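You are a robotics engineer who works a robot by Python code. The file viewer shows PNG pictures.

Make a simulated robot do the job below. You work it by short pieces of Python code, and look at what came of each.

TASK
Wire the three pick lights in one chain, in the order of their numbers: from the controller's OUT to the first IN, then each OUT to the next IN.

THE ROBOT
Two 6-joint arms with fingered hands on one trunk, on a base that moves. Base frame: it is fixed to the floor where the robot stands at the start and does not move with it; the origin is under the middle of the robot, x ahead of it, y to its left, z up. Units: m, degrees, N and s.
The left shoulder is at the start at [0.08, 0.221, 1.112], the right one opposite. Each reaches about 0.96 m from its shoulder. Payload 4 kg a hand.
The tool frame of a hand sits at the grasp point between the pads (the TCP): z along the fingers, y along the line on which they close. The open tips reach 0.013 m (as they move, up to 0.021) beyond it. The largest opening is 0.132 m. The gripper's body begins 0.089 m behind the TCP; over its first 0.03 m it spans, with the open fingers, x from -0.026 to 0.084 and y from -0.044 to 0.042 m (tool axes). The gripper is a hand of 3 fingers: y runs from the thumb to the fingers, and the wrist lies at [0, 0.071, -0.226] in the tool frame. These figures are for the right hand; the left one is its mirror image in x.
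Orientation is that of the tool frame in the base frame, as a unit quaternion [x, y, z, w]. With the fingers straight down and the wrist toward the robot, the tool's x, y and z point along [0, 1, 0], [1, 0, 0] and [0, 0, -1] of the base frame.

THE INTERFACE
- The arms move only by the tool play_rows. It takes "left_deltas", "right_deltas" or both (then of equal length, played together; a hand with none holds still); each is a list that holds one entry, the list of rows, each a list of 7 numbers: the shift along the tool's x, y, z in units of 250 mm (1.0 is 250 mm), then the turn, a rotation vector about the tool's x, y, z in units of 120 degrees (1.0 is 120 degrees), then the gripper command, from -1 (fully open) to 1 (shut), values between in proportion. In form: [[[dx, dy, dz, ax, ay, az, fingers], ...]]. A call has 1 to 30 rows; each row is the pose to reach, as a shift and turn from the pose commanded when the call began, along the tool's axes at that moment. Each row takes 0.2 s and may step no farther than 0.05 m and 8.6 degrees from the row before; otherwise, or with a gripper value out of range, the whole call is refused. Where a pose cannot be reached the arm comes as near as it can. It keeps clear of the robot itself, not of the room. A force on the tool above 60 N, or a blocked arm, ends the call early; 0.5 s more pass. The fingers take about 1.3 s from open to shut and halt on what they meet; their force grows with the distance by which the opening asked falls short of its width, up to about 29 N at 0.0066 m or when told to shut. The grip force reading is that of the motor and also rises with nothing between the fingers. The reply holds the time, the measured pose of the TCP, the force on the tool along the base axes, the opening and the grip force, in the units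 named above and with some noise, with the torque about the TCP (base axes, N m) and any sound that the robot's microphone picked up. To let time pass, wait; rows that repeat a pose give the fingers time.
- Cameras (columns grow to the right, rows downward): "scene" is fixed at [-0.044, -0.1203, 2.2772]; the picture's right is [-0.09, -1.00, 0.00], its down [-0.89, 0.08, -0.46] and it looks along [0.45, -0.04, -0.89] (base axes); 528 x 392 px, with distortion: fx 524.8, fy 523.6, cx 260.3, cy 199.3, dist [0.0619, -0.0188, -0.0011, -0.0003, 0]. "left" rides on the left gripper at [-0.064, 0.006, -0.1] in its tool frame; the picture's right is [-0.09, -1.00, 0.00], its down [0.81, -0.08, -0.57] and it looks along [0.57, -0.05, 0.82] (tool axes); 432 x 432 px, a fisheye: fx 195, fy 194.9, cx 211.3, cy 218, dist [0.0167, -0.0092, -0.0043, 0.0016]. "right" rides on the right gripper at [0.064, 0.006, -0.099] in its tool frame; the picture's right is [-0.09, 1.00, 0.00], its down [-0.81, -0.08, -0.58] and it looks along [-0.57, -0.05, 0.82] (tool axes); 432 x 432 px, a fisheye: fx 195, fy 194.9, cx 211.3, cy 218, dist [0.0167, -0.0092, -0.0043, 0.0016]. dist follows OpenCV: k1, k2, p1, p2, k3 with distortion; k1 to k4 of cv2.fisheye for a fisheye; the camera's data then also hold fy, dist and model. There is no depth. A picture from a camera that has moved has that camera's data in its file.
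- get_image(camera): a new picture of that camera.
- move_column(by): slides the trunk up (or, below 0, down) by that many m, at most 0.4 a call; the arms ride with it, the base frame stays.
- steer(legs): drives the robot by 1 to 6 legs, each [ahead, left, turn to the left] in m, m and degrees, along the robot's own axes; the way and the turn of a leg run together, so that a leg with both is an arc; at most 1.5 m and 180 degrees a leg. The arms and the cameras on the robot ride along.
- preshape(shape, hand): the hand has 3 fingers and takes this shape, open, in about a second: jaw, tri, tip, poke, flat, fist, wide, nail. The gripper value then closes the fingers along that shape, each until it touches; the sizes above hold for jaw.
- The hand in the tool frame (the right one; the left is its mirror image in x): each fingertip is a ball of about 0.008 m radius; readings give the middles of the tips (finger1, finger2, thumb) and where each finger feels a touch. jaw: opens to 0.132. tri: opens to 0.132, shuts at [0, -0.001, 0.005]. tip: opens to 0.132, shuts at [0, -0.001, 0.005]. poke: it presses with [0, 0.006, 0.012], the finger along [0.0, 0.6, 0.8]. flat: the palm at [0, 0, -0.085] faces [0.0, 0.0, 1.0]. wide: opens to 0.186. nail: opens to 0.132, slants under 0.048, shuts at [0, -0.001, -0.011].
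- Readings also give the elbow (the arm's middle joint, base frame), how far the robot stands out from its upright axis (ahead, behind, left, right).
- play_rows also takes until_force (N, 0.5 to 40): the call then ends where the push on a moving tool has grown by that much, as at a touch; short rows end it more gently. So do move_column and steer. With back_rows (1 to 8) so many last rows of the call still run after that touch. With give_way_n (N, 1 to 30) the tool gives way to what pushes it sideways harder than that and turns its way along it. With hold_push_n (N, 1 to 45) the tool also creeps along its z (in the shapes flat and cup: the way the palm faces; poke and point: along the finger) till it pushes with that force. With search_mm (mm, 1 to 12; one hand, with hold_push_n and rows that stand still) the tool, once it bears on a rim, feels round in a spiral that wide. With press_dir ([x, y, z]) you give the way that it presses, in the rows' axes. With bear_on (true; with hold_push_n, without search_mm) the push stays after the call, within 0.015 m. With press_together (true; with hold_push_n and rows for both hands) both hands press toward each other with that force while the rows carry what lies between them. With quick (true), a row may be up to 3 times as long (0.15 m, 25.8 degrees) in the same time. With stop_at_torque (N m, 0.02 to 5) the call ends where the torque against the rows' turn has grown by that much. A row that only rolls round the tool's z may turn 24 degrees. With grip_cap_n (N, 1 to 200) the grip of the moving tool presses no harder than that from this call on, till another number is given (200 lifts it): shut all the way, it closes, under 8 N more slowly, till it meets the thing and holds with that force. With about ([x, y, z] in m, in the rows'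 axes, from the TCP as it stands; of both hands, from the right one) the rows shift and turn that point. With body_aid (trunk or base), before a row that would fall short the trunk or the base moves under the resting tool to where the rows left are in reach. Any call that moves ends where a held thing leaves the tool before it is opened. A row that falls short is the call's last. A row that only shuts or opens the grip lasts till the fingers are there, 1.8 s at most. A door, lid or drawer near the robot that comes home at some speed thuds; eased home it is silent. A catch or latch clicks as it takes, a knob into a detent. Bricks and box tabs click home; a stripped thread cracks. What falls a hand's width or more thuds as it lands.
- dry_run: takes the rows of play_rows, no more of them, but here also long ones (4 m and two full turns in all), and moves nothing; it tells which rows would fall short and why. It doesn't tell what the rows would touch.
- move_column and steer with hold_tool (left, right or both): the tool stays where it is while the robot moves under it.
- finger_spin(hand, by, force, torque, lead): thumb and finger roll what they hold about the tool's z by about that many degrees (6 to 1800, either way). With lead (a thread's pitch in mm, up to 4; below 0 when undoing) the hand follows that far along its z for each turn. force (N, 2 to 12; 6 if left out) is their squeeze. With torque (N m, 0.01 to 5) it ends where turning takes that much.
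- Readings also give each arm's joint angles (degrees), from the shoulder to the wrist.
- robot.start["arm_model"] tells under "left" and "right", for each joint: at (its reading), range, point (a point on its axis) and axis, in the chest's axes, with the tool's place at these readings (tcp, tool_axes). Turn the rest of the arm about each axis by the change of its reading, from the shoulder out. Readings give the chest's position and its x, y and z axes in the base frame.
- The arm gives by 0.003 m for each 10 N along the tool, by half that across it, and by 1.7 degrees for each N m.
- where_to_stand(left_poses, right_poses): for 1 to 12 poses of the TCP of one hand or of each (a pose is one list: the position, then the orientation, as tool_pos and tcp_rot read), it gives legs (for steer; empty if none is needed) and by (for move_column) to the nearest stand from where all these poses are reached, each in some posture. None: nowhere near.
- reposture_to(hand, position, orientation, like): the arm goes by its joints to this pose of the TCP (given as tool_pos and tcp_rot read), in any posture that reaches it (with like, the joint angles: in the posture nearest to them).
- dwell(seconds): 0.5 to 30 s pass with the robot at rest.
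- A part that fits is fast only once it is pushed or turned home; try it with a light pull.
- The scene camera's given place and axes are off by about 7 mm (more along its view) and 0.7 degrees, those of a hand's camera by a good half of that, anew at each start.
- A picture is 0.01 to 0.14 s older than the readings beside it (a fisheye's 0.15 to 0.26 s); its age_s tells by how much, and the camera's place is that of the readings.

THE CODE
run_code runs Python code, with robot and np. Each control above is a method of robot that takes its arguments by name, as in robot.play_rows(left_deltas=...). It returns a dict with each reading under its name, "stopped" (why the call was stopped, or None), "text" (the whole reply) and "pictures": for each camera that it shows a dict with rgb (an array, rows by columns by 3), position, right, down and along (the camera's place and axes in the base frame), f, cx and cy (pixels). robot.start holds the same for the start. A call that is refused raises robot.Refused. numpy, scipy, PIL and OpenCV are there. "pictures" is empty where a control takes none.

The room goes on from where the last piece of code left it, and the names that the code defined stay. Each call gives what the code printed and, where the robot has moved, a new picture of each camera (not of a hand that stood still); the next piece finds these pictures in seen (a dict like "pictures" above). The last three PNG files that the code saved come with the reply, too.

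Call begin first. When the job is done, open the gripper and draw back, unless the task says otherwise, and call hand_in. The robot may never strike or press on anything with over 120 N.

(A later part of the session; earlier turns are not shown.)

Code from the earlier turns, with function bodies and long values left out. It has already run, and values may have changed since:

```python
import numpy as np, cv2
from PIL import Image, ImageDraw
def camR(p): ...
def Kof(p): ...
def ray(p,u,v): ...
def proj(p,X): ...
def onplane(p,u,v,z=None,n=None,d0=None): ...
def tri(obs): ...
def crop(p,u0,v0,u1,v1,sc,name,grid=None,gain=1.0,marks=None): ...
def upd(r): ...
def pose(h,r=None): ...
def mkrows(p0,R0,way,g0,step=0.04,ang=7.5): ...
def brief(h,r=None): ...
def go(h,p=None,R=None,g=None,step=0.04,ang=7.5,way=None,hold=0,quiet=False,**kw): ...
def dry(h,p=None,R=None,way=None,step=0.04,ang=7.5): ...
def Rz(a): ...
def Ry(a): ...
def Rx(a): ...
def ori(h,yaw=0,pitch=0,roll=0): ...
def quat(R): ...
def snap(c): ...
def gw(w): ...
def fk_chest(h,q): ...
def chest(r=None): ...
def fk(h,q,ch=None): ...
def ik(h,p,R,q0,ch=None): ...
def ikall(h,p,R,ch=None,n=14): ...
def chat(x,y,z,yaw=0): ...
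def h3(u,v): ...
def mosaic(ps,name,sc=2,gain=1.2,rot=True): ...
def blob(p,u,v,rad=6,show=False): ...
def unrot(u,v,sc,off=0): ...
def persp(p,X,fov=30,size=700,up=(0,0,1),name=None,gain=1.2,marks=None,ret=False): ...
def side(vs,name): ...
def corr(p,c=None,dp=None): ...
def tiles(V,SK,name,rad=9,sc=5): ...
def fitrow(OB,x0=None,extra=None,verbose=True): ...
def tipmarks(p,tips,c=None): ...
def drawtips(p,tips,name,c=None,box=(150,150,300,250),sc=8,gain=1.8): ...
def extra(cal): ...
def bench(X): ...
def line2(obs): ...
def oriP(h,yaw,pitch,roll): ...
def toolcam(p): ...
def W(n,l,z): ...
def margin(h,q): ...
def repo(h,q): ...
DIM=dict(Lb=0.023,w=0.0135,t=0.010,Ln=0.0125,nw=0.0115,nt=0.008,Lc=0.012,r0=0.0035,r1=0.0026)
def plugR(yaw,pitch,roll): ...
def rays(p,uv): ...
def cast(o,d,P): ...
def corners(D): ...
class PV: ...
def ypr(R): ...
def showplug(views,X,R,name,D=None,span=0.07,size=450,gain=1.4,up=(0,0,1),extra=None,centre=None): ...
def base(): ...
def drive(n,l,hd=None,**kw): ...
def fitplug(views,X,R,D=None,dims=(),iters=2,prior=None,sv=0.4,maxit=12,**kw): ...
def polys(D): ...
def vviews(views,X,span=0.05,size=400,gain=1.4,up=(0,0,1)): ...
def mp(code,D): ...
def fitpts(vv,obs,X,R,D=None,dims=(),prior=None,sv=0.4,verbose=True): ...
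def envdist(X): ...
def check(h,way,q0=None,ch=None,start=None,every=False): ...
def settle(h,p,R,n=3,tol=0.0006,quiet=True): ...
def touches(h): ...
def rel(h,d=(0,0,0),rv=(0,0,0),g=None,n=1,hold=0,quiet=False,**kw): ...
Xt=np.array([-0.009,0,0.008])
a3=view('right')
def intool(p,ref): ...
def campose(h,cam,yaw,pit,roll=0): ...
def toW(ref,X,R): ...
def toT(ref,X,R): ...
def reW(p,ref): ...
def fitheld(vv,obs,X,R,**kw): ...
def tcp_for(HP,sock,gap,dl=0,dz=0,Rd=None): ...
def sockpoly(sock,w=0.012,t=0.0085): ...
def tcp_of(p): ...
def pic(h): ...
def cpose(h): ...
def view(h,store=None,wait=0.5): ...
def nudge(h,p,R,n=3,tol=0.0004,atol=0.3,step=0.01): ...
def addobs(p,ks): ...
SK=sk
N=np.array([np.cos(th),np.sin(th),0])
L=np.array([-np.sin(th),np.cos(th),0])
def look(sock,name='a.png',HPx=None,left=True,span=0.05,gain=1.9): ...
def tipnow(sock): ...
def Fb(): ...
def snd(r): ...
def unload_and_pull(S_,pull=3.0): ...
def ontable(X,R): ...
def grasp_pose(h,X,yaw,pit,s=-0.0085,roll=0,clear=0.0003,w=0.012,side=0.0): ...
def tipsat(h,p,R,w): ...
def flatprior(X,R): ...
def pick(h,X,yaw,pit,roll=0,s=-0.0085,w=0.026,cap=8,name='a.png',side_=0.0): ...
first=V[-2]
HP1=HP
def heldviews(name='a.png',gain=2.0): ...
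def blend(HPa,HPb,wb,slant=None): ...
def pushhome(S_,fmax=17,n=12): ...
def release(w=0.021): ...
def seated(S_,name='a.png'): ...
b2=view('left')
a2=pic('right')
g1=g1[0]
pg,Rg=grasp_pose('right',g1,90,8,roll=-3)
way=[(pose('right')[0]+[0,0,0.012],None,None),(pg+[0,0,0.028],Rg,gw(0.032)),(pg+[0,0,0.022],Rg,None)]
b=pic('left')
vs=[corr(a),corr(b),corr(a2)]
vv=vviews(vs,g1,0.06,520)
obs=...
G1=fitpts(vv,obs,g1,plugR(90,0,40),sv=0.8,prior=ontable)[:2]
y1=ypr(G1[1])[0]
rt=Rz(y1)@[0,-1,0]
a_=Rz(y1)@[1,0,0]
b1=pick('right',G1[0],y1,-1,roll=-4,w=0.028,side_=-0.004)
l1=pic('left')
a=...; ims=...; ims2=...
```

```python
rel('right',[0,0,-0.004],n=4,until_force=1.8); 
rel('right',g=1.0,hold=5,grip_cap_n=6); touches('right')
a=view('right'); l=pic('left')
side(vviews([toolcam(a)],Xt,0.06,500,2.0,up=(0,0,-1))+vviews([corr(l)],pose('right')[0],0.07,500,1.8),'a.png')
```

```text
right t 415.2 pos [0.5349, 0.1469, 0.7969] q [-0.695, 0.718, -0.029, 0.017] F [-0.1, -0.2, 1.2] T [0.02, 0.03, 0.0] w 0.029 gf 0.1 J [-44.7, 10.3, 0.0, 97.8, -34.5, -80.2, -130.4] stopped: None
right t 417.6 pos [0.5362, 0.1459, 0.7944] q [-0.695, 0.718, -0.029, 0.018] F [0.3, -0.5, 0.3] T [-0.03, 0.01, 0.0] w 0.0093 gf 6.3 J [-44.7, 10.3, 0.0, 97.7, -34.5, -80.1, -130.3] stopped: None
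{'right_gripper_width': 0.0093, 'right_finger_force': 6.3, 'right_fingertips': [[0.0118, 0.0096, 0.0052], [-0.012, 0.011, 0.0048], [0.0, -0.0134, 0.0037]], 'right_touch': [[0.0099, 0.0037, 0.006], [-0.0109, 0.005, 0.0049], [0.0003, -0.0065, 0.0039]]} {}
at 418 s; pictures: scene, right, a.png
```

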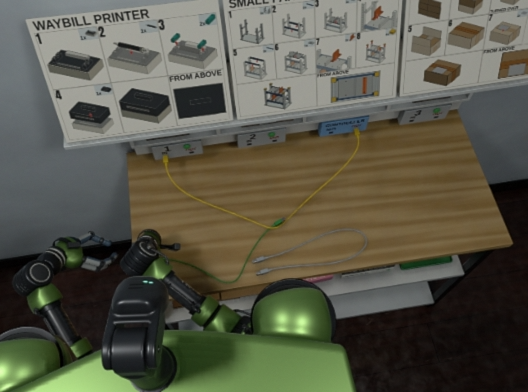

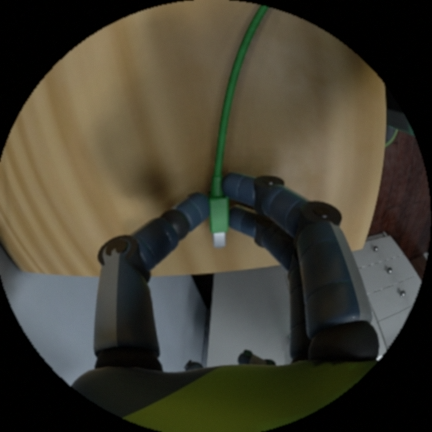

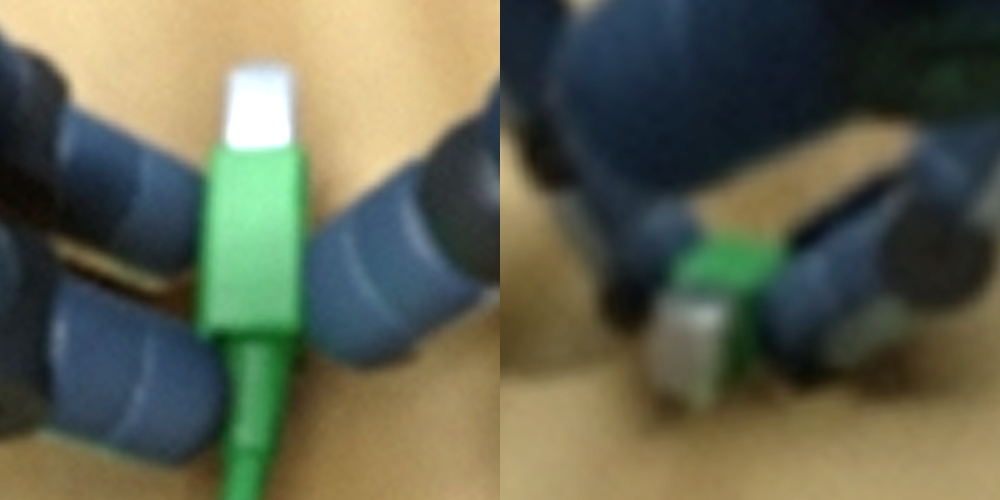

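```python
ref=a['tcp']; vt=vviews([toolcam(a)],Xt,0.06,500,2.0,up=(0,0,-1))[0]
def vW(v,ref):
    q=dict(v); q['position']=ref[0]+ref[1]@v['position']
    for k in('right','down','along'): q[k]=ref[1]@v[k]
    return q
Xg,Rgp,_=fitpts([vW(vt,ref)],[{'bf+-':(214,149),'bf++':(295,147),'br+-':(201,333),'br++':(298,336)}],ref[0]+ref[1]@Xt,plugR(y1,0,85),sv=0.01,prior=flatprior)
print(toT(ref,Xg,Rgp)[0])
# the same fit for the reference grip
vt0=vviews([toolcam(first)],Xt,0.06,500,2.0,up=(0,0,-1))[0]
X0,R0_,_=fitpts([vW(vt0,first['tcp'])],[{'bf+-':(193,168),'bf++':(277,168),'br+-':(183,308),'br++':(290,307)}],first['tcp'][0]+first['tcp'][1]@Xt,plugR(84,0,90),sv=0.01,prior=flatprior)
print(toT(first['tcp'],X0,R0_)[0],(first['tcp'][0]-X0)@R0_[:,0],(ref[0]-Xg)@Rgp[:,0])
```

```text
X [0.5369 0.152  0.7896] ypr [85.4  2.7 82.8] {} rms mm 0.41 sd mm [0.6 0.4 0.6] sd deg [3.9 1.4 1.2] dv [ 0. -0.]
[-0.0048 -0.0006  0.0057]
X [ 0.7809 -0.3583  0.7889] ypr [83.3 -2.4 90.6] {} rms mm 0.23 sd mm [0.4 0.7 0.6] sd deg [2.4 0.9 1.1] dv [0. 0.]
[-0.0059  0.0017  0.009 ] -0.007657292766434063 -0.004511052607968139
at 418 s; pictures: none, as the robot has not moved
```

```python
lf=-rt
rel('right',g=gw(0.0135),hold=2,quiet=True); touches('right')
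rel('right',-0.003*a_+np.array([0,0,0.0035]),-10*lf+2*a_,n=4,hold=1,quiet=True)
rel('right',[0,0,-0.006],n=6,until_force=2.5); touches('right')
a=view('right'); l=pic('left'); print(np.degrees(np.arcsin(pose('right')[1][:,2]@a_)))
side(vviews([toolcam(first),toolcam(a)],Xt,0.06,500,2.0,up=(0,0,-1))+vviews([corr(l)],pose('right')[0],0.07,500,1.8),'a.png')
```

```text
{'right_gripper_width': 0.0139, 'right_finger_force': 0.0, 'right_fingertips': [[0.0117, 0.0138, 0.0045], [-0.012, 0.0134, 0.0049], [-0.0003, -0.0154, 0.0033]]} {}
right t 422.1 pos [0.5358, 0.1435, 0.7971] q [-0.691, 0.718, 0.041, 0.067] F [1.2, -0.4, -0.6] T [-0.01, 0.01, -0.01] w 0.0127 gf 0.2 J [-40.4, 6.4, 0.0, 102.9, -26.0, -75.1, -129.4] stopped: stopped in row 5 (right hand): the force on the tool changed by as much as was asked; the commanded pose now lies on the row's line, as far along as the tool got
{'right_gripper_width': 0.0127, 'right_finger_force': 0.2, 'right_fingertips': [[0.0125, 0.0146, 0.0054], [-0.012, 0.0134, 0.0049], [0.0005, -0.0153, 0.0036]]} {}
8.783579485845175
at 423 s; pictures: scene, right, a.png
```

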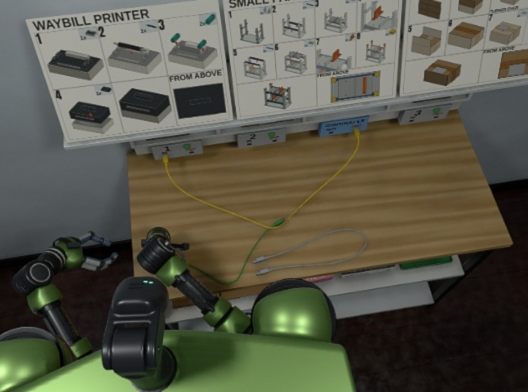

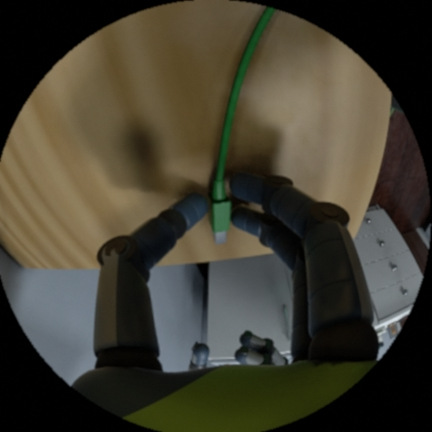

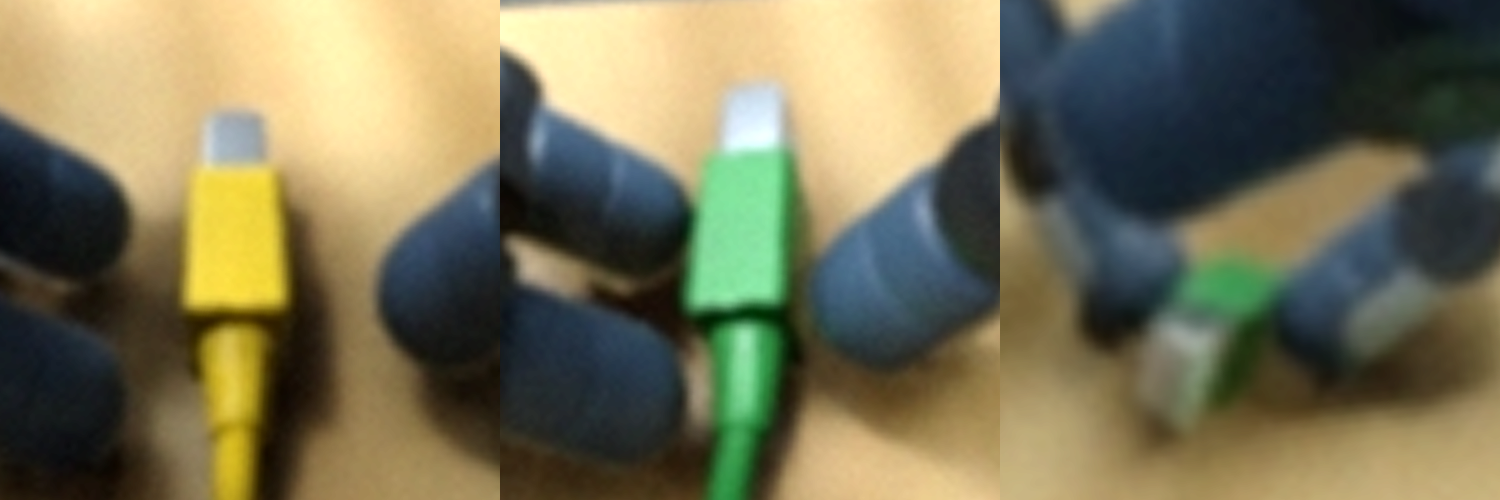

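```python
rel('right',g=1.0,hold=4,grip_cap_n=8); touches('right'); a0_=view('right')
rel('right',[0,0,0.015],n=3,quiet=True); a1=view('right')
rel('right',hold=4,grip_cap_n=18,quiet=True); a2=view('right'); touches('right'); l=pic('left')
side(vviews([toolcam(a3),toolcam(a0_),toolcam(a2)],Xt,0.06,400,2.0,up=(0,0,-1))+vviews([corr(l)],pose('right')[0],0.07,400,1.8),'a.png')
```

```text
right t 424.4 pos [0.5356, 0.1436, 0.7973] q [-0.691, 0.718, 0.041, 0.067] F [-0.8, 0.0, 0.8] T [-0.03, -0.01, -0.03] w 0.0074 gf 7.7 J [-40.4, 6.4, 0.0, 102.9, -26.0, -75.1, -129.3] stopped: None
{'right_gripper_width': 0.0074, 'right_finger_force': 7.7, 'right_fingertips': [[0.0119, 0.012, 0.0048], [-0.0119, 0.0119, 0.0053], [-0.0002, -0.0112, 0.0036]], 'right_touch': [[0.0122, 0.0059, 0.0062], [-0.0114, 0.007, 0.0044], [-0.0014, -0.0044, 0.0048]]} {}
{'right_gripper_width': 0.0074, 'right_finger_force': 17.9, 'right_fingertips': [[0.0119, 0.012, 0.0048], [-0.0119, 0.0119, 0.0053], [0.0003, -0.0098, 0.0029]], 'right_touch': [[0.012, 0.0066, 0.0056], [-0.0108, 0.0067, 0.004], [-0.0005, -0.0043, 0.0048]]} {}
at 428 s; pictures: scene, right, a.png
```

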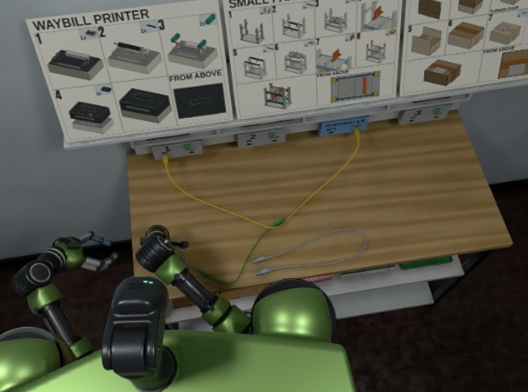

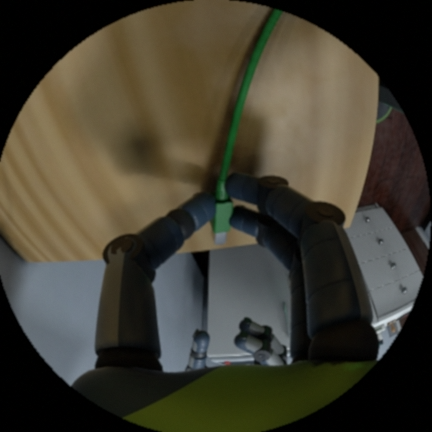

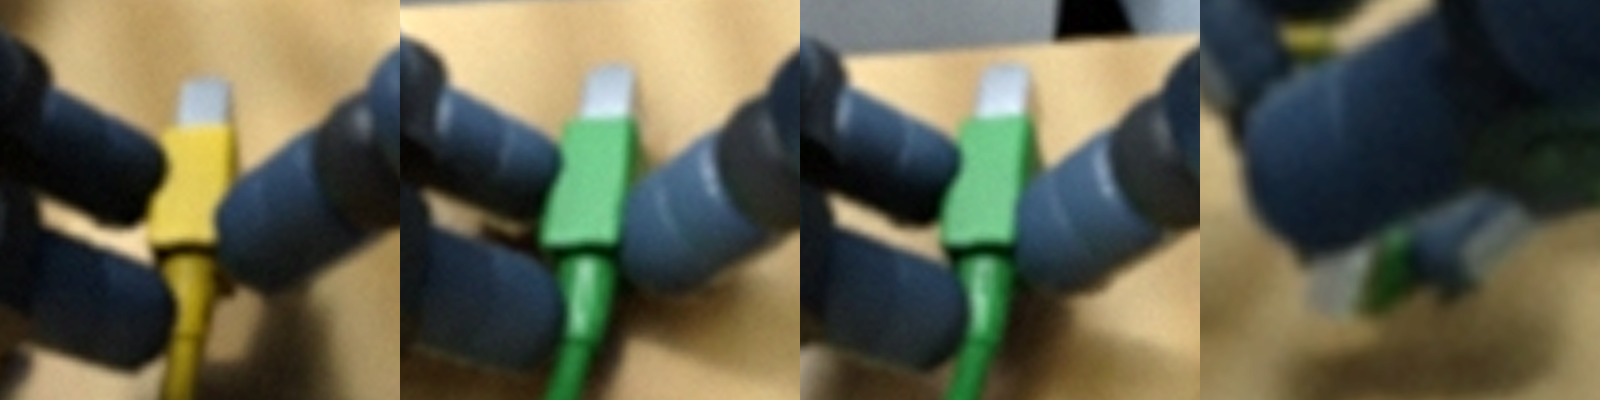

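```python
rel('right',[0,0,-0.010],-1.7*lf,n=2,quiet=True); rel('right',[0,0,-0.009],n=9,until_force=2.5,quiet=True)
rel('right',g=gw(0.017),hold=2,quiet=True); a_c=view('right')
rel('right',[0,0,-0.002],n=2,until_force=2.0); touches('right'); a0_=view('right'); l=pic('left'); print(np.degrees(np.arcsin(pose('right')[1][:,2]@a_)))
side(vviews([toolcam(first),toolcam(a0_)],Xt,0.06,500,2.0,up=(0,0,-1))+vviews([corr(l)],pose('right')[0],0.07,500,1.8),'a.png')
```

```text
right t 436.4 pos [0.5351, 0.1435, 0.7987] q [-0.69, 0.718, 0.051, 0.077] F [0.5, 0.4, 2.2] T [-0.03, 0.06, 0.01] w 0.0174 gf 0.1 J [-39.8, 5.8, 0.0, 103.7, -24.8, -74.0, -129.0] stopped: stopped in row 2 (right hand): the force on the tool changed by as much as was asked; the commanded pose now lies on the row's line, as far along as the tool got
{'right_gripper_width': 0.0174, 'right_finger_force': 0.1, 'right_fingertips': [[0.0113, 0.0176, 0.0062], [-0.0119, 0.0167, 0.0052], [0.0006, -0.018, 0.0043]], 'right_touch': [[0.0158, 0.0169, 0.0157], None, None]} {}
10.403634268524288
at 437 s; pictures: scene, right, a.png
```

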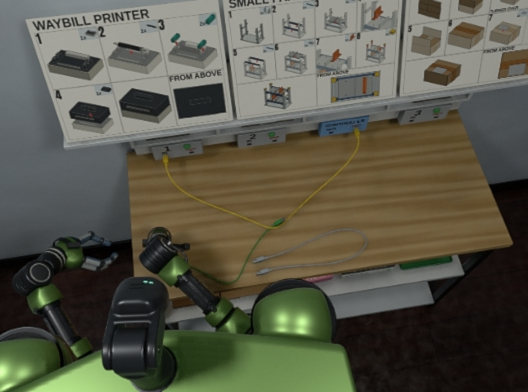

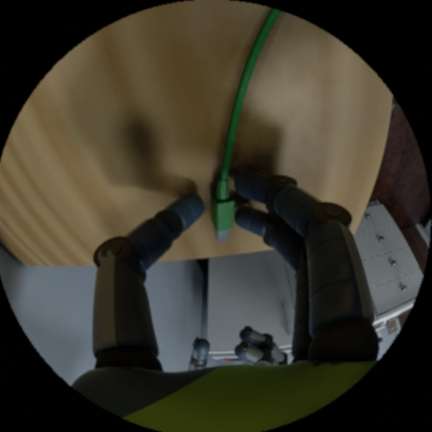

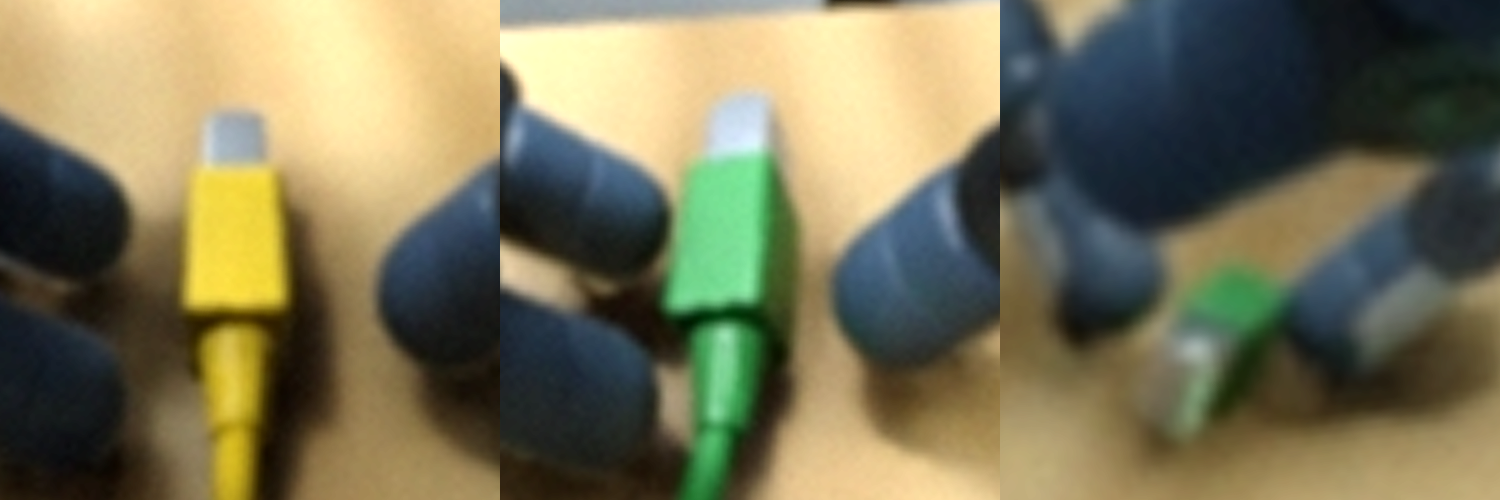

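```python
rel('right',g=1.0,hold=4,grip_cap_n=8); touches('right'); a0_=view('right')
rel('right',[0,0,0.015],n=3,quiet=True); a1=view('right')
rel('right',hold=4,grip_cap_n=18,quiet=True); a2=view('right'); touches('right')
side(vviews([toolcam(a3),toolcam(a0_),toolcam(a2)],Xt,0.06,500,2.0,up=(0,0,-1)),'a.png')
S_=SK['1out']; p_,R_=tcp_for(HP1,S_,0.075)
way=[(W(-0.27,0.62,0.86),oriP('right',60,15,25),None),(W(-0.19,0.53,0.915),oriP('right',25,12,65),None),(p_+[0,0,0.02],R_,None)]
check('right',way)
```

```text
right t 438.7 pos [0.535, 0.1445, 0.7978] q [-0.69, 0.718, 0.051, 0.077] F [0.1, 0.0, -0.5] T [0.03, -0.03, -0.02] w 0.0076 gf 7.9 J [-39.9, 5.8, 0.0, 103.6, -24.9, -73.9, -128.8] stopped: None
{'right_gripper_width': 0.0076, 'right_finger_force': 7.9, 'right_fingertips': [[0.0113, 0.0113, 0.0055], [-0.0122, 0.0117, 0.0047], [-0.0005, -0.0113, 0.0035]], 'right_touch': [[0.0118, 0.0049, 0.0071], [-0.0112, 0.0061, 0.0039], [-0.0007, -0.0052, 0.006]]} {}
{'right_gripper_width': 0.0074, 'right_finger_force': 18.2, 'right_fingertips': [[0.0111, 0.01, 0.005], [-0.0122, 0.0117, 0.0047], [-0.0001, -0.0101, 0.0033]], 'right_touch': [[0.0113, 0.0053, 0.0061], [-0.0106, 0.0073, 0.0041], [0.0005, -0.0045, 0.0043]]} {}
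rows 18 end q [  9.  27.  63.  57. -88. -93.] margin 5.282 @12; ikerr -0.000 @17; jump -6.378 @17; wrist 0.092 ledge@12; elbow 0.215 table@11; fore 0.175 table@17; tcp 0.039 table@0; cam 0.092 table@17;
at 443 s; pictures: scene, right, a.png
```

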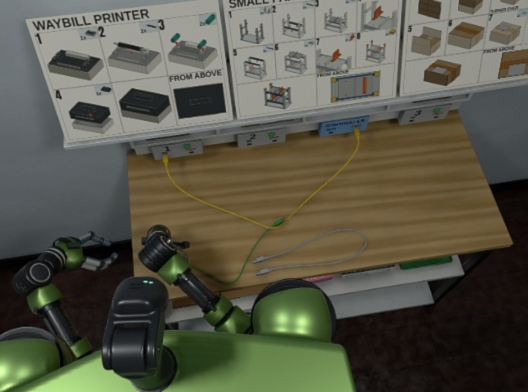

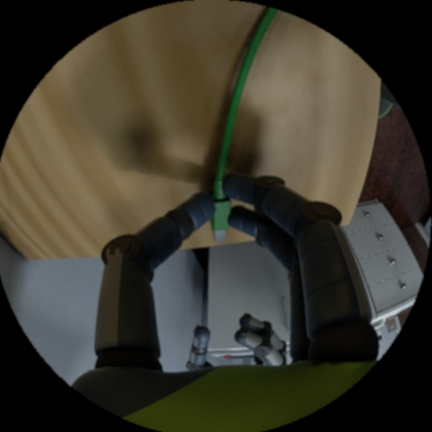

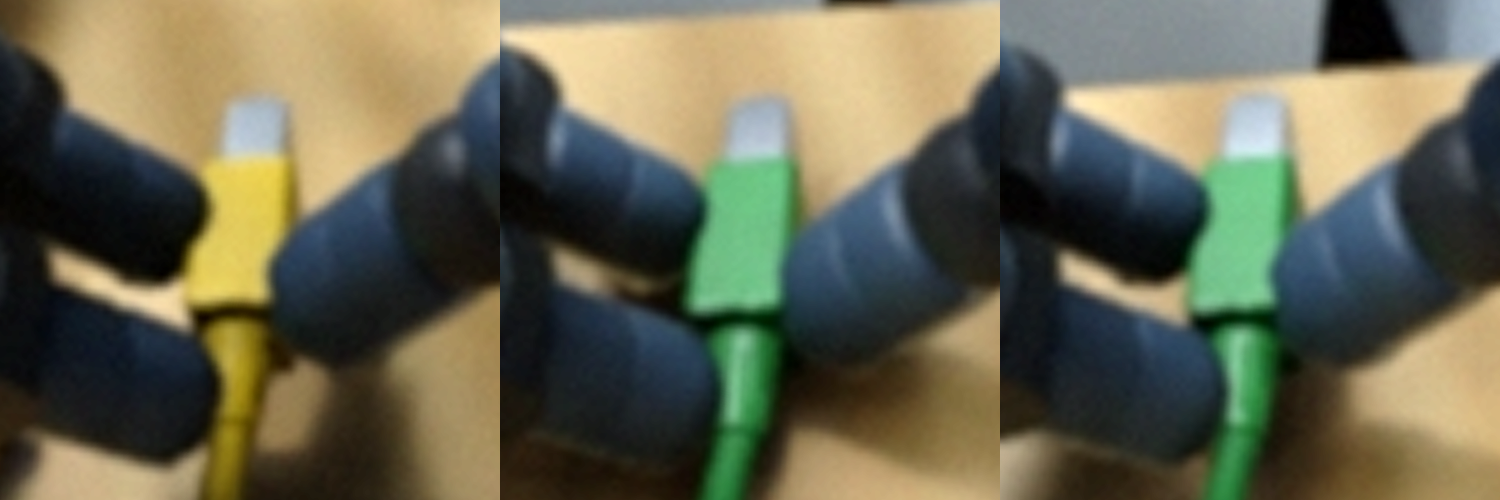

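```python
go('right',way=way,step=0.025,ang=5); touches('right')
go('left',way=[(W(-0.22,0.78,0.93),oriP('left',-60,50,0),None)])
r=upd(robot.move_column(by=-0.055,hold_tool='both')); print(r['chest position'],r['stopped'])
go('right',p_+[0,0,0.008],R_)
ref,vs,vv,Xw,Rw=heldviews()
```

```text
right t 451.6 pos [0.7272, 0.0114, 0.912] q [-0.003, 0.663, 0.747, 0.04] F [0.5, -0.3, -0.2] T [-0.01, -0.02, 0.03] w 0.0065 gf 18.1 J [9.3, 26.4, 0.0, 64.3, 57.0, -88.6, -92.4] stopped: None
{'right_gripper_width': 0.0065, 'right_finger_force': 18.1, 'right_fingertips': [[0.0111, 0.01, 0.005], [-0.012, 0.0122, 0.0063], [-0.0001, -0.0101, 0.0033]], 'right_touch': [[0.0105, 0.0052, 0.008], [-0.0108, 0.0072, 0.0035], [0.0002, -0.004, 0.0045]]} {}
left t 452.9 pos [0.5921, 0.2672, 0.93] q [0.784, -0.454, 0.366, 0.212] F [0.4, 0.3, -0.5] T [0.05, -0.01, -0.05] w 0.03 gf 0.0 J [16.5, -0.9, 0.0, 121.7, 32.4, -68.7, -150.2] stopped: None
[0.0697, 0.0231, 1.2566] None
right t 455.2 pos [0.7283, 0.0095, 0.9005] q [-0.004, 0.666, 0.745, 0.037] F [-0.1, -0.3, 0.0] T [-0.01, -0.02, -0.01] w 0.0068 gf 18.2 J [9.4, 26.5, 0.0, 71.5, 56.7, -93.0, -86.4] stopped: None
rows 10 end q [ -23.   32.   98.   -5.  -71. -115.] margin 21.762 @0; ikerr -0.000 @0; jump -5.696 @9; wrist 0.098 ledge@9; elbow 0.175 table@7; fore 0.192 ledge@9; tcp 0.077 face@9; cam 0.111 face@9;
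at 459 s; pictures: scene, right, left, a.png
```

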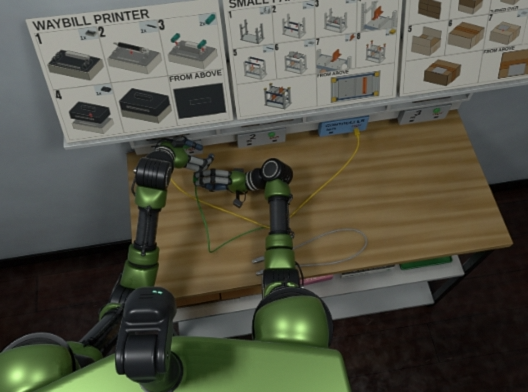

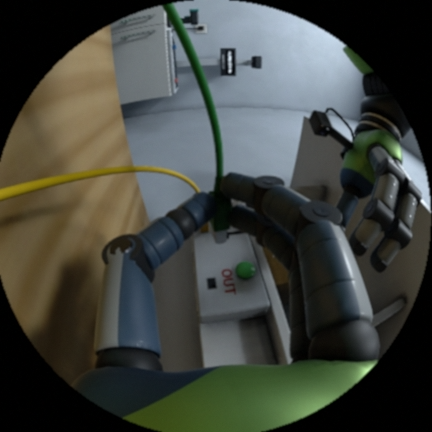

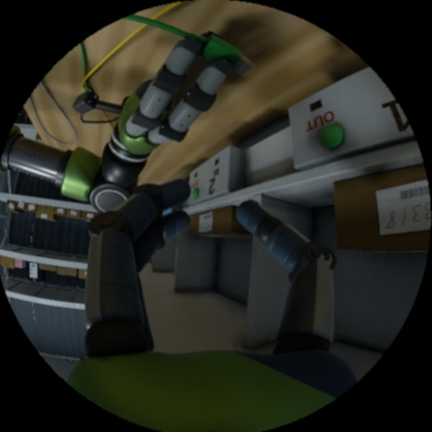

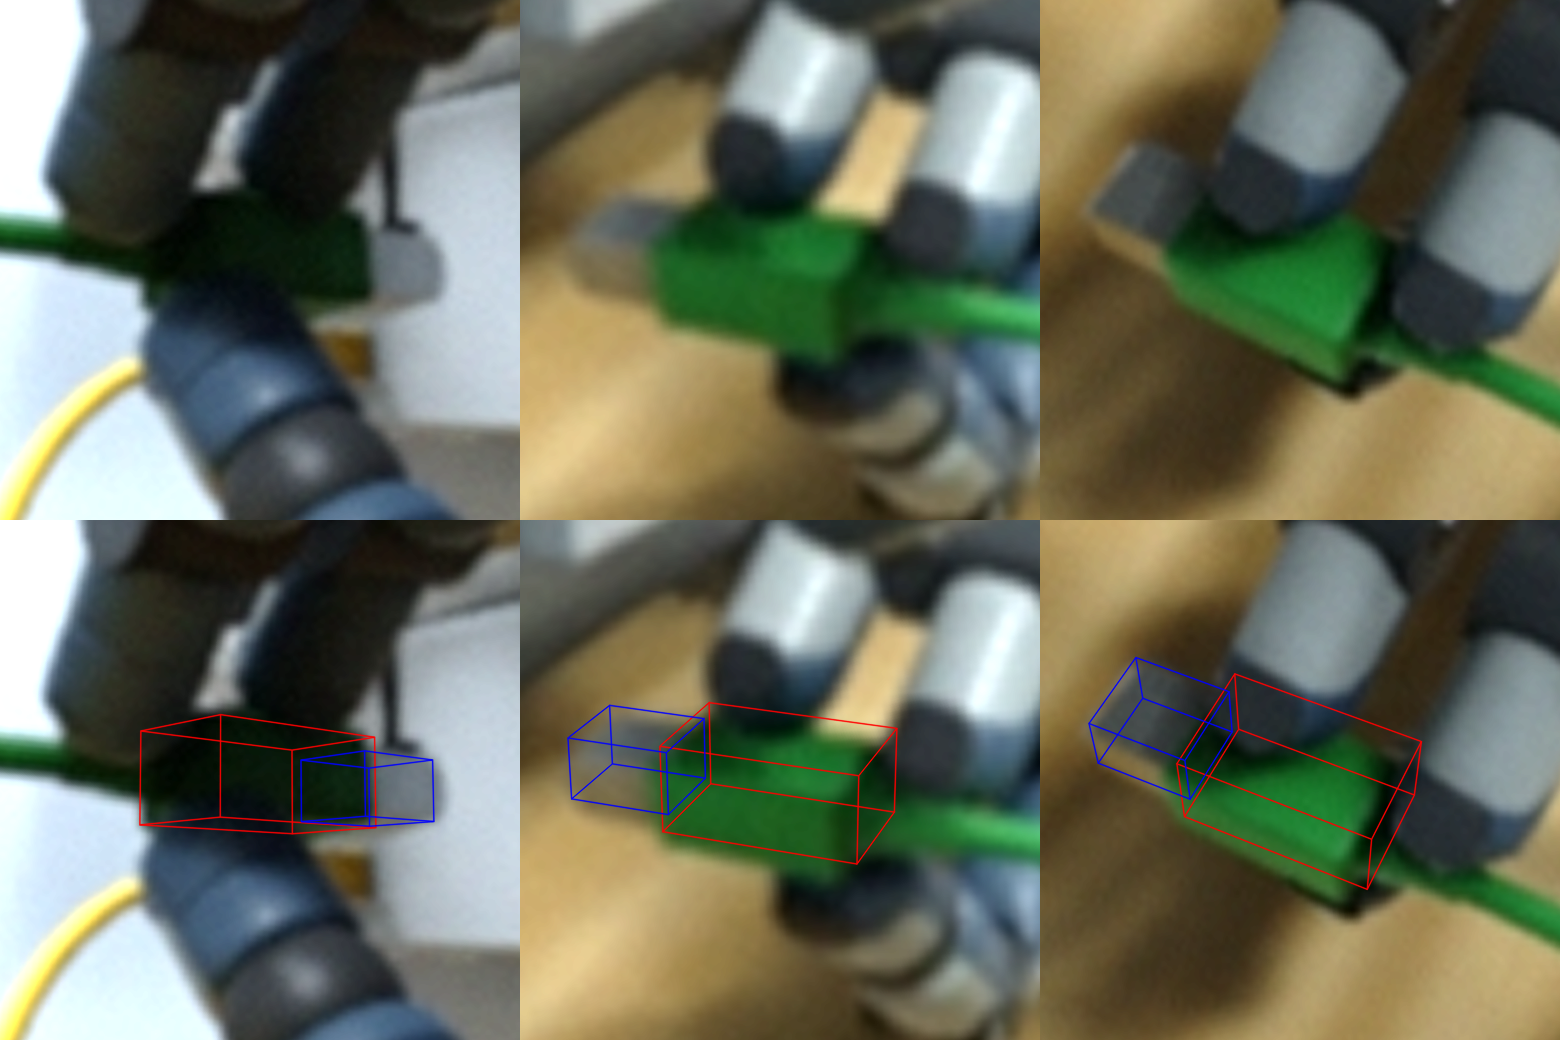

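```python
obs=[{'bf-+':(365,214),'bf--':(374,297),'br-+':(218,193),'br+-':(142,305),'nf-+':(430,236),'nf--':(436,298)},
{'bf++':(132,250),'br++':(318,275),'br+-':(315,364),'bf+-':(143,323),'br-+':(356,222),'bf-+':(170,205)},
{'bf++':(122,257),'br++':(303,342),'br-+':(347,232),'br+-':(303,383),'bf+-':(138,300),'nf++':(52,212),'nf-+':(103,143),'nr++':(122,247)}]
X,R=fitheld(vv,obs,Xw,Rw); HP=toT(ref,X,R); print(HP,'slant',np.degrees(np.arcsin(HP[1][2,0])))
showplug(vs,X,R,'a.png',span=0.06,size=520,gain=2.2)
```

```text
X [0.739  0.0185 0.9004] ypr [  1.2  -1.4 175.1] {} rms mm 0.62 sd mm [0.5 0.7 0.7] sd deg [1.1 0.5 0.6] dv [-0.2 -1.6  0.2  0.5 -0.2  0.1]
own-camera shift mm [-0.3408 -1.6497]
(array([-0.0098,  0.0002,  0.0113]), array([[-0.994 ,  0.0817, -0.0732],
       [-0.0878, -0.1924,  0.9774],
       [ 0.0658,  0.9779,  0.1984]])) slant 3.770969033334153
at 459 s; pictures: a.png
```

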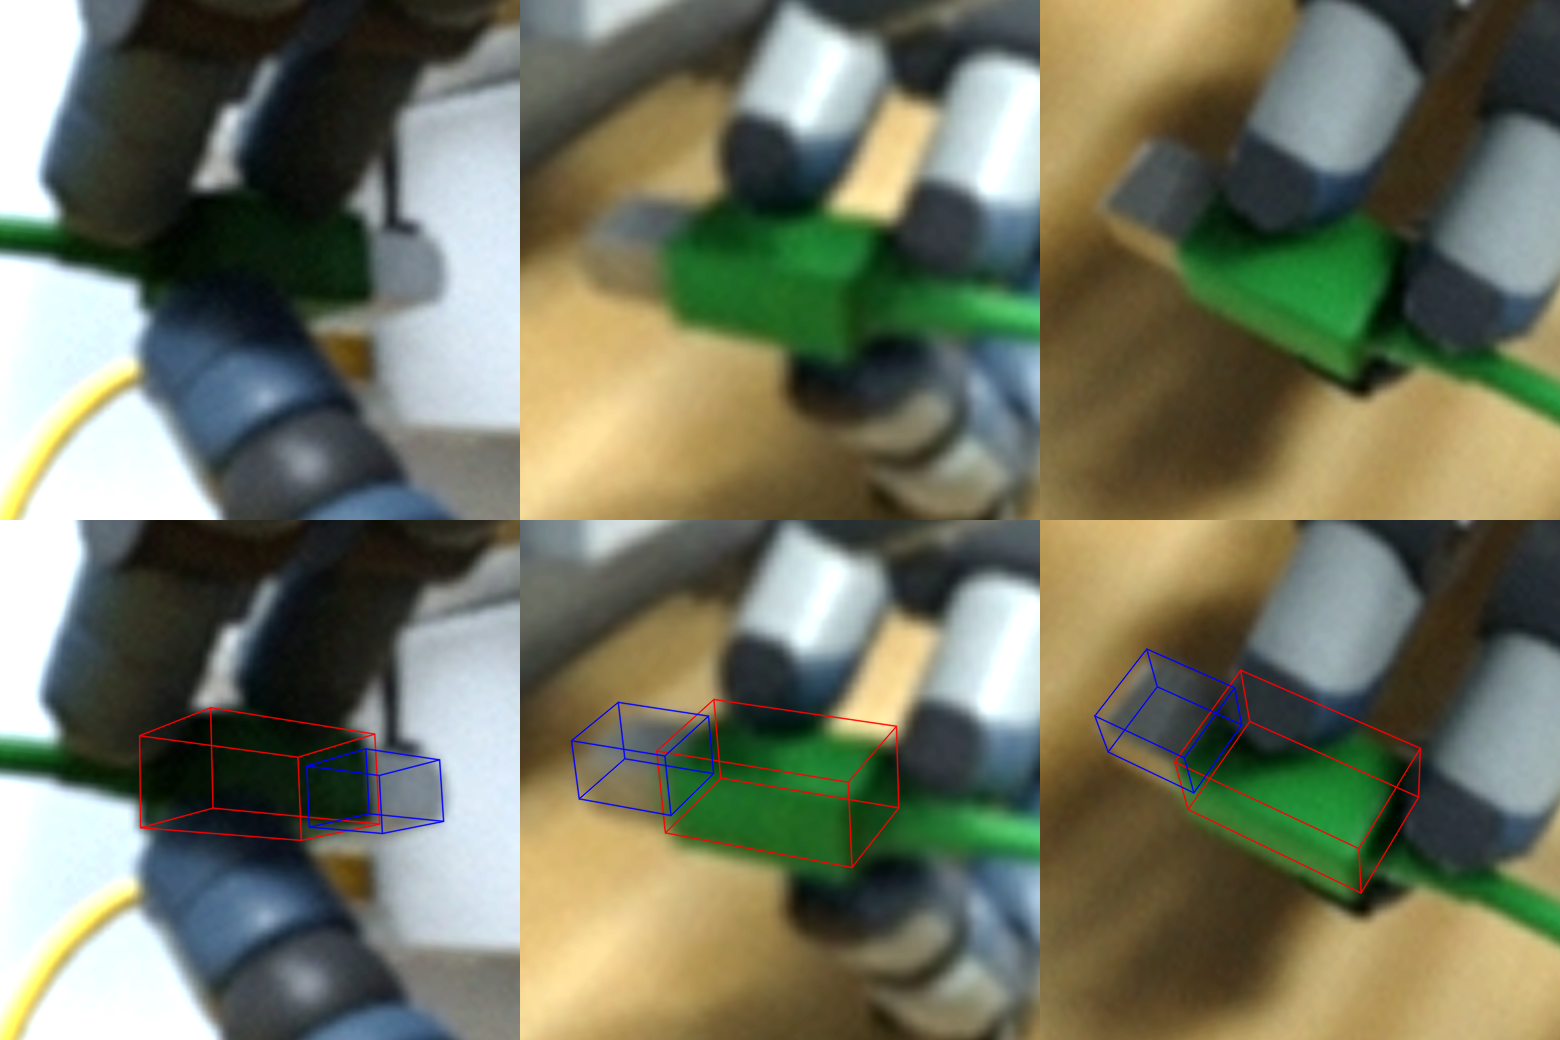

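```python
HPfit=HP
HP=blend(HPfit,HP1,0.25,slant=7.3); S_=SK['1out']
p_,R_=tcp_for(HP,S_,0.010)
p_in,R_in=tcp_for(HP,S_,-0.0125)
print(bench(p_),bench(p_in))
check('right',[(p_,R_,None),(p_in,R_in,None)])
# wrist / hand-body points vs wall
for nm,t in (('wrist',[0,.071,-.226]),('body',[-.028,0,-.138]),('body2',[-.026,0.04,-.089])):
    print(nm,bench(p_in+R_in@t))
rel('left',[0,0,.008],quiet=True)
p2,R2=tcp_for(HP,S_,0.025)
go('right',way=[(p2,R2,None),(p_,R_,None)],step=0.015,ang=4,hold=2,quiet=True)
print(tipnow(S_))
vs=look(S_)
```

```text
[-0.0454  0.5105  0.8911] [-0.0229  0.5105  0.8911]
rows 3 end q [   8.   50.   25.   62.  -80. -106.] margin 23.147 @2; ikerr -0.000 @2; jump -16.826 @2; wrist 0.058 face@2; elbow 0.184 table@0; fore 0.149 table@0; tcp 0.023 face@2; cam 0.062 table@1;
wrist [-0.0579  0.2781  0.9206]
body [-0.0127  0.3719  0.8685]
body2 [-0.0121  0.4134  0.9163]
(array([-9.4457,  1.8613,  1.089 ]), array([4.9, 0.2, 0.2]))
tip - socket (n,l,z) mm [-9.4  1.9  1. ] ypr [4.9 0.1 0.2] F [0.2, -0.5, -0.2]
at 463 s; pictures: scene, right, left, a.png
```

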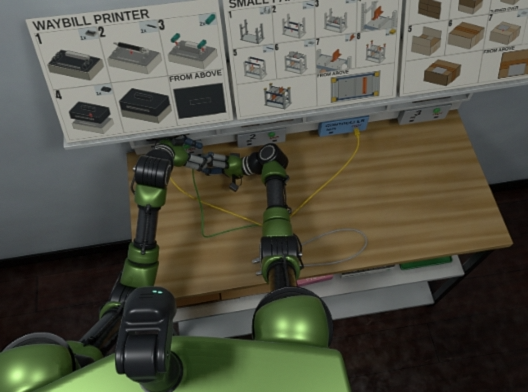

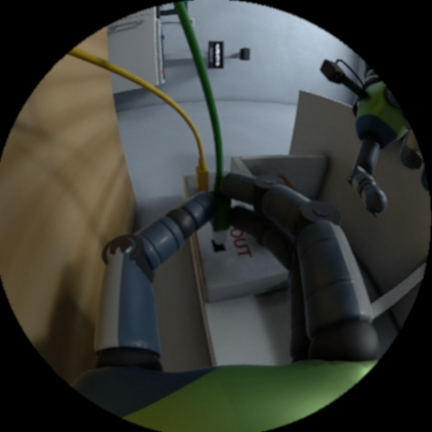

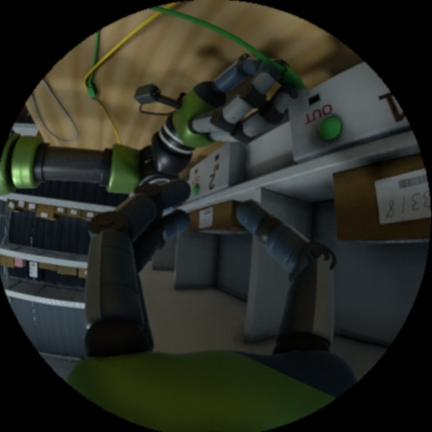

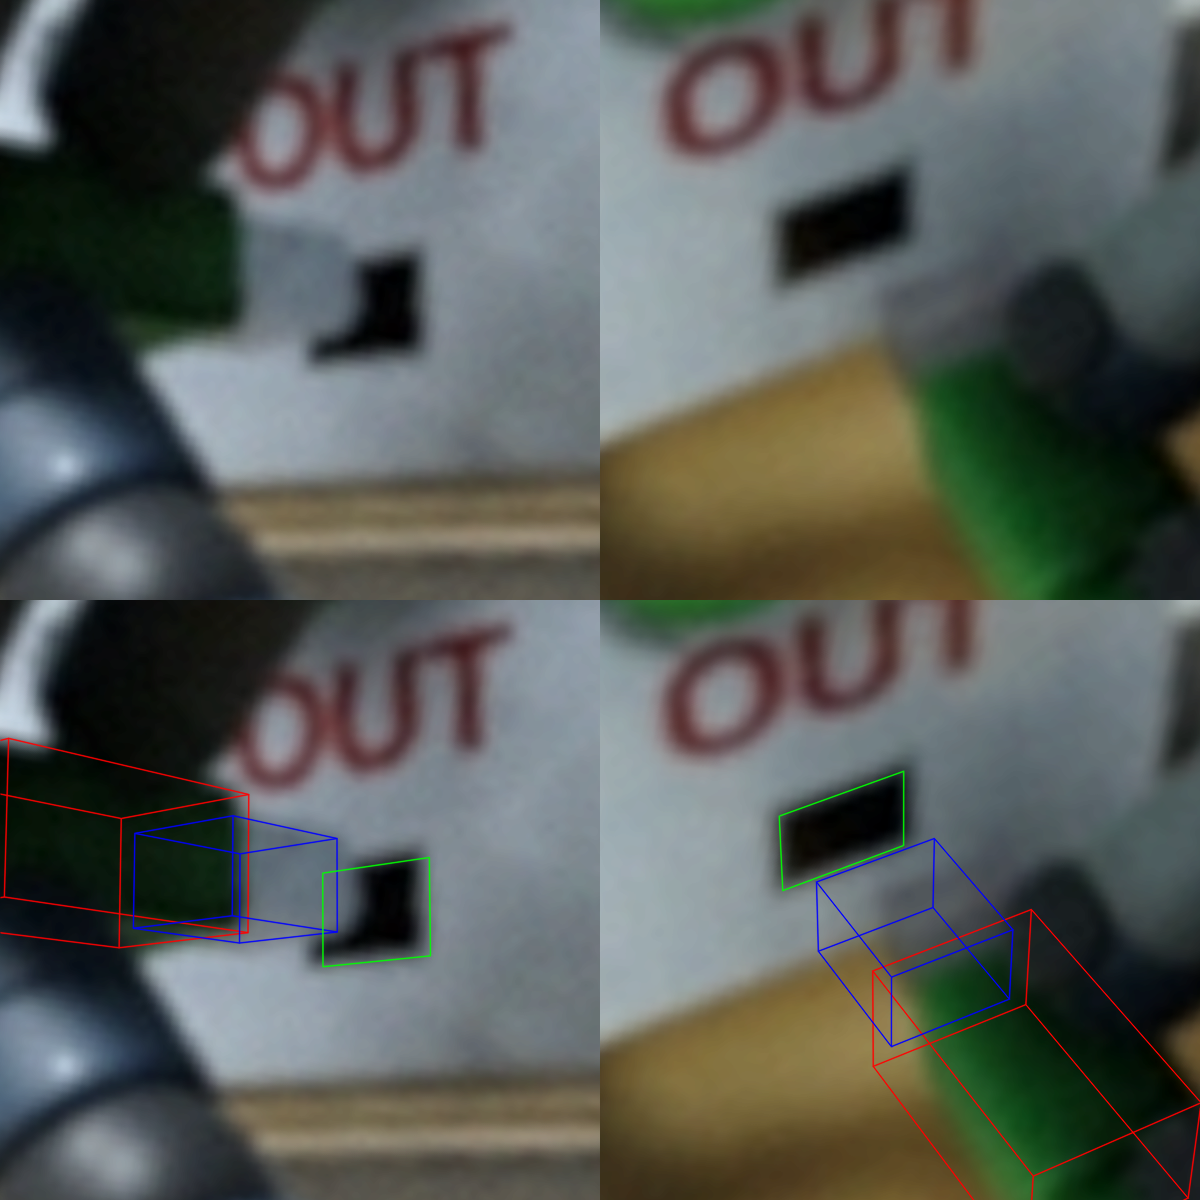

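```python
rel('right',0.006*N+0.0005*L+[0,0,-0.0007],n=3,hold=2,quiet=True,until_force=2)
print(tipnow(S_),Fb())
vs=look(S_,span=0.04)
for v in vs: print(bench(v['position'])-bench(S_))
```

```text
(array([-3.0181, -0.5059, -1.1029]), array([4.9, 0.1, 0.2])) [-0.4 -0.4  0.3]
tip - socket (n,l,z) mm [-3.  -0.2 -1. ] ypr [4.9 0.1 0.2] F [-0.7, 0.8, -0.1]
[-0.1109 -0.0958 -0.0241]
[-0.1343  0.07    0.1322]
at 465 s; pictures: scene, right, a.png
```

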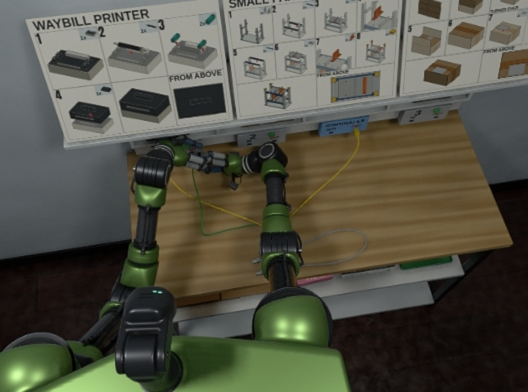

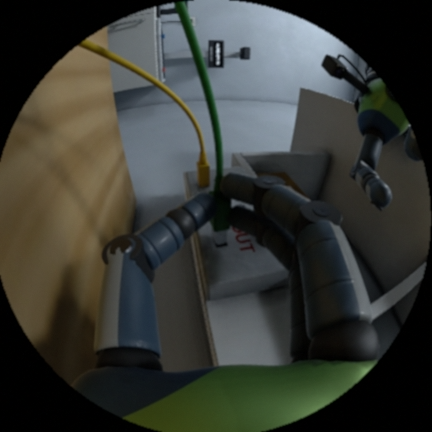

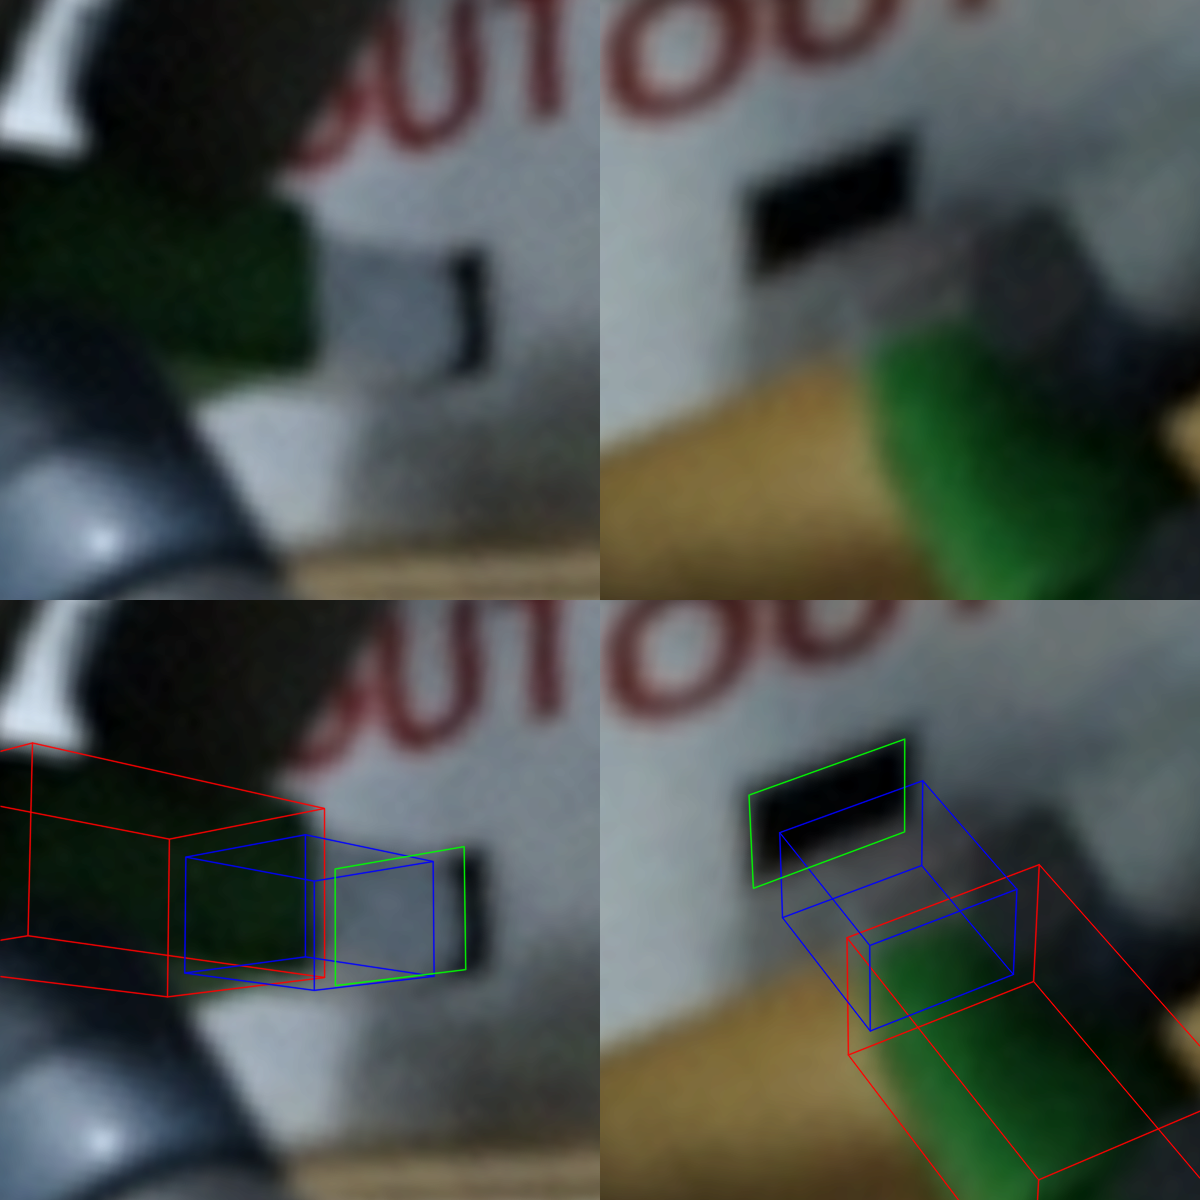

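```python
rel('right',0.0015*N+0.0026*L+[0,0,0.0003],n=3,hold=2,quiet=True,until_force=2)
print(tipnow(S_),Fb())
vs=look(S_,span=0.04)
```

```text
(array([-1.2541,  3.9701, -0.5656]), array([4.9, 0.1, 0.2])) [ 0.4 -0.4 -0.3]
tip - socket (n,l,z) mm [-1.   4.  -0.4] ypr [4.9 0.1 0.2] F [-0.8, 0.4, 0.2]
at 467 s; pictures: scene, right, a.png
```

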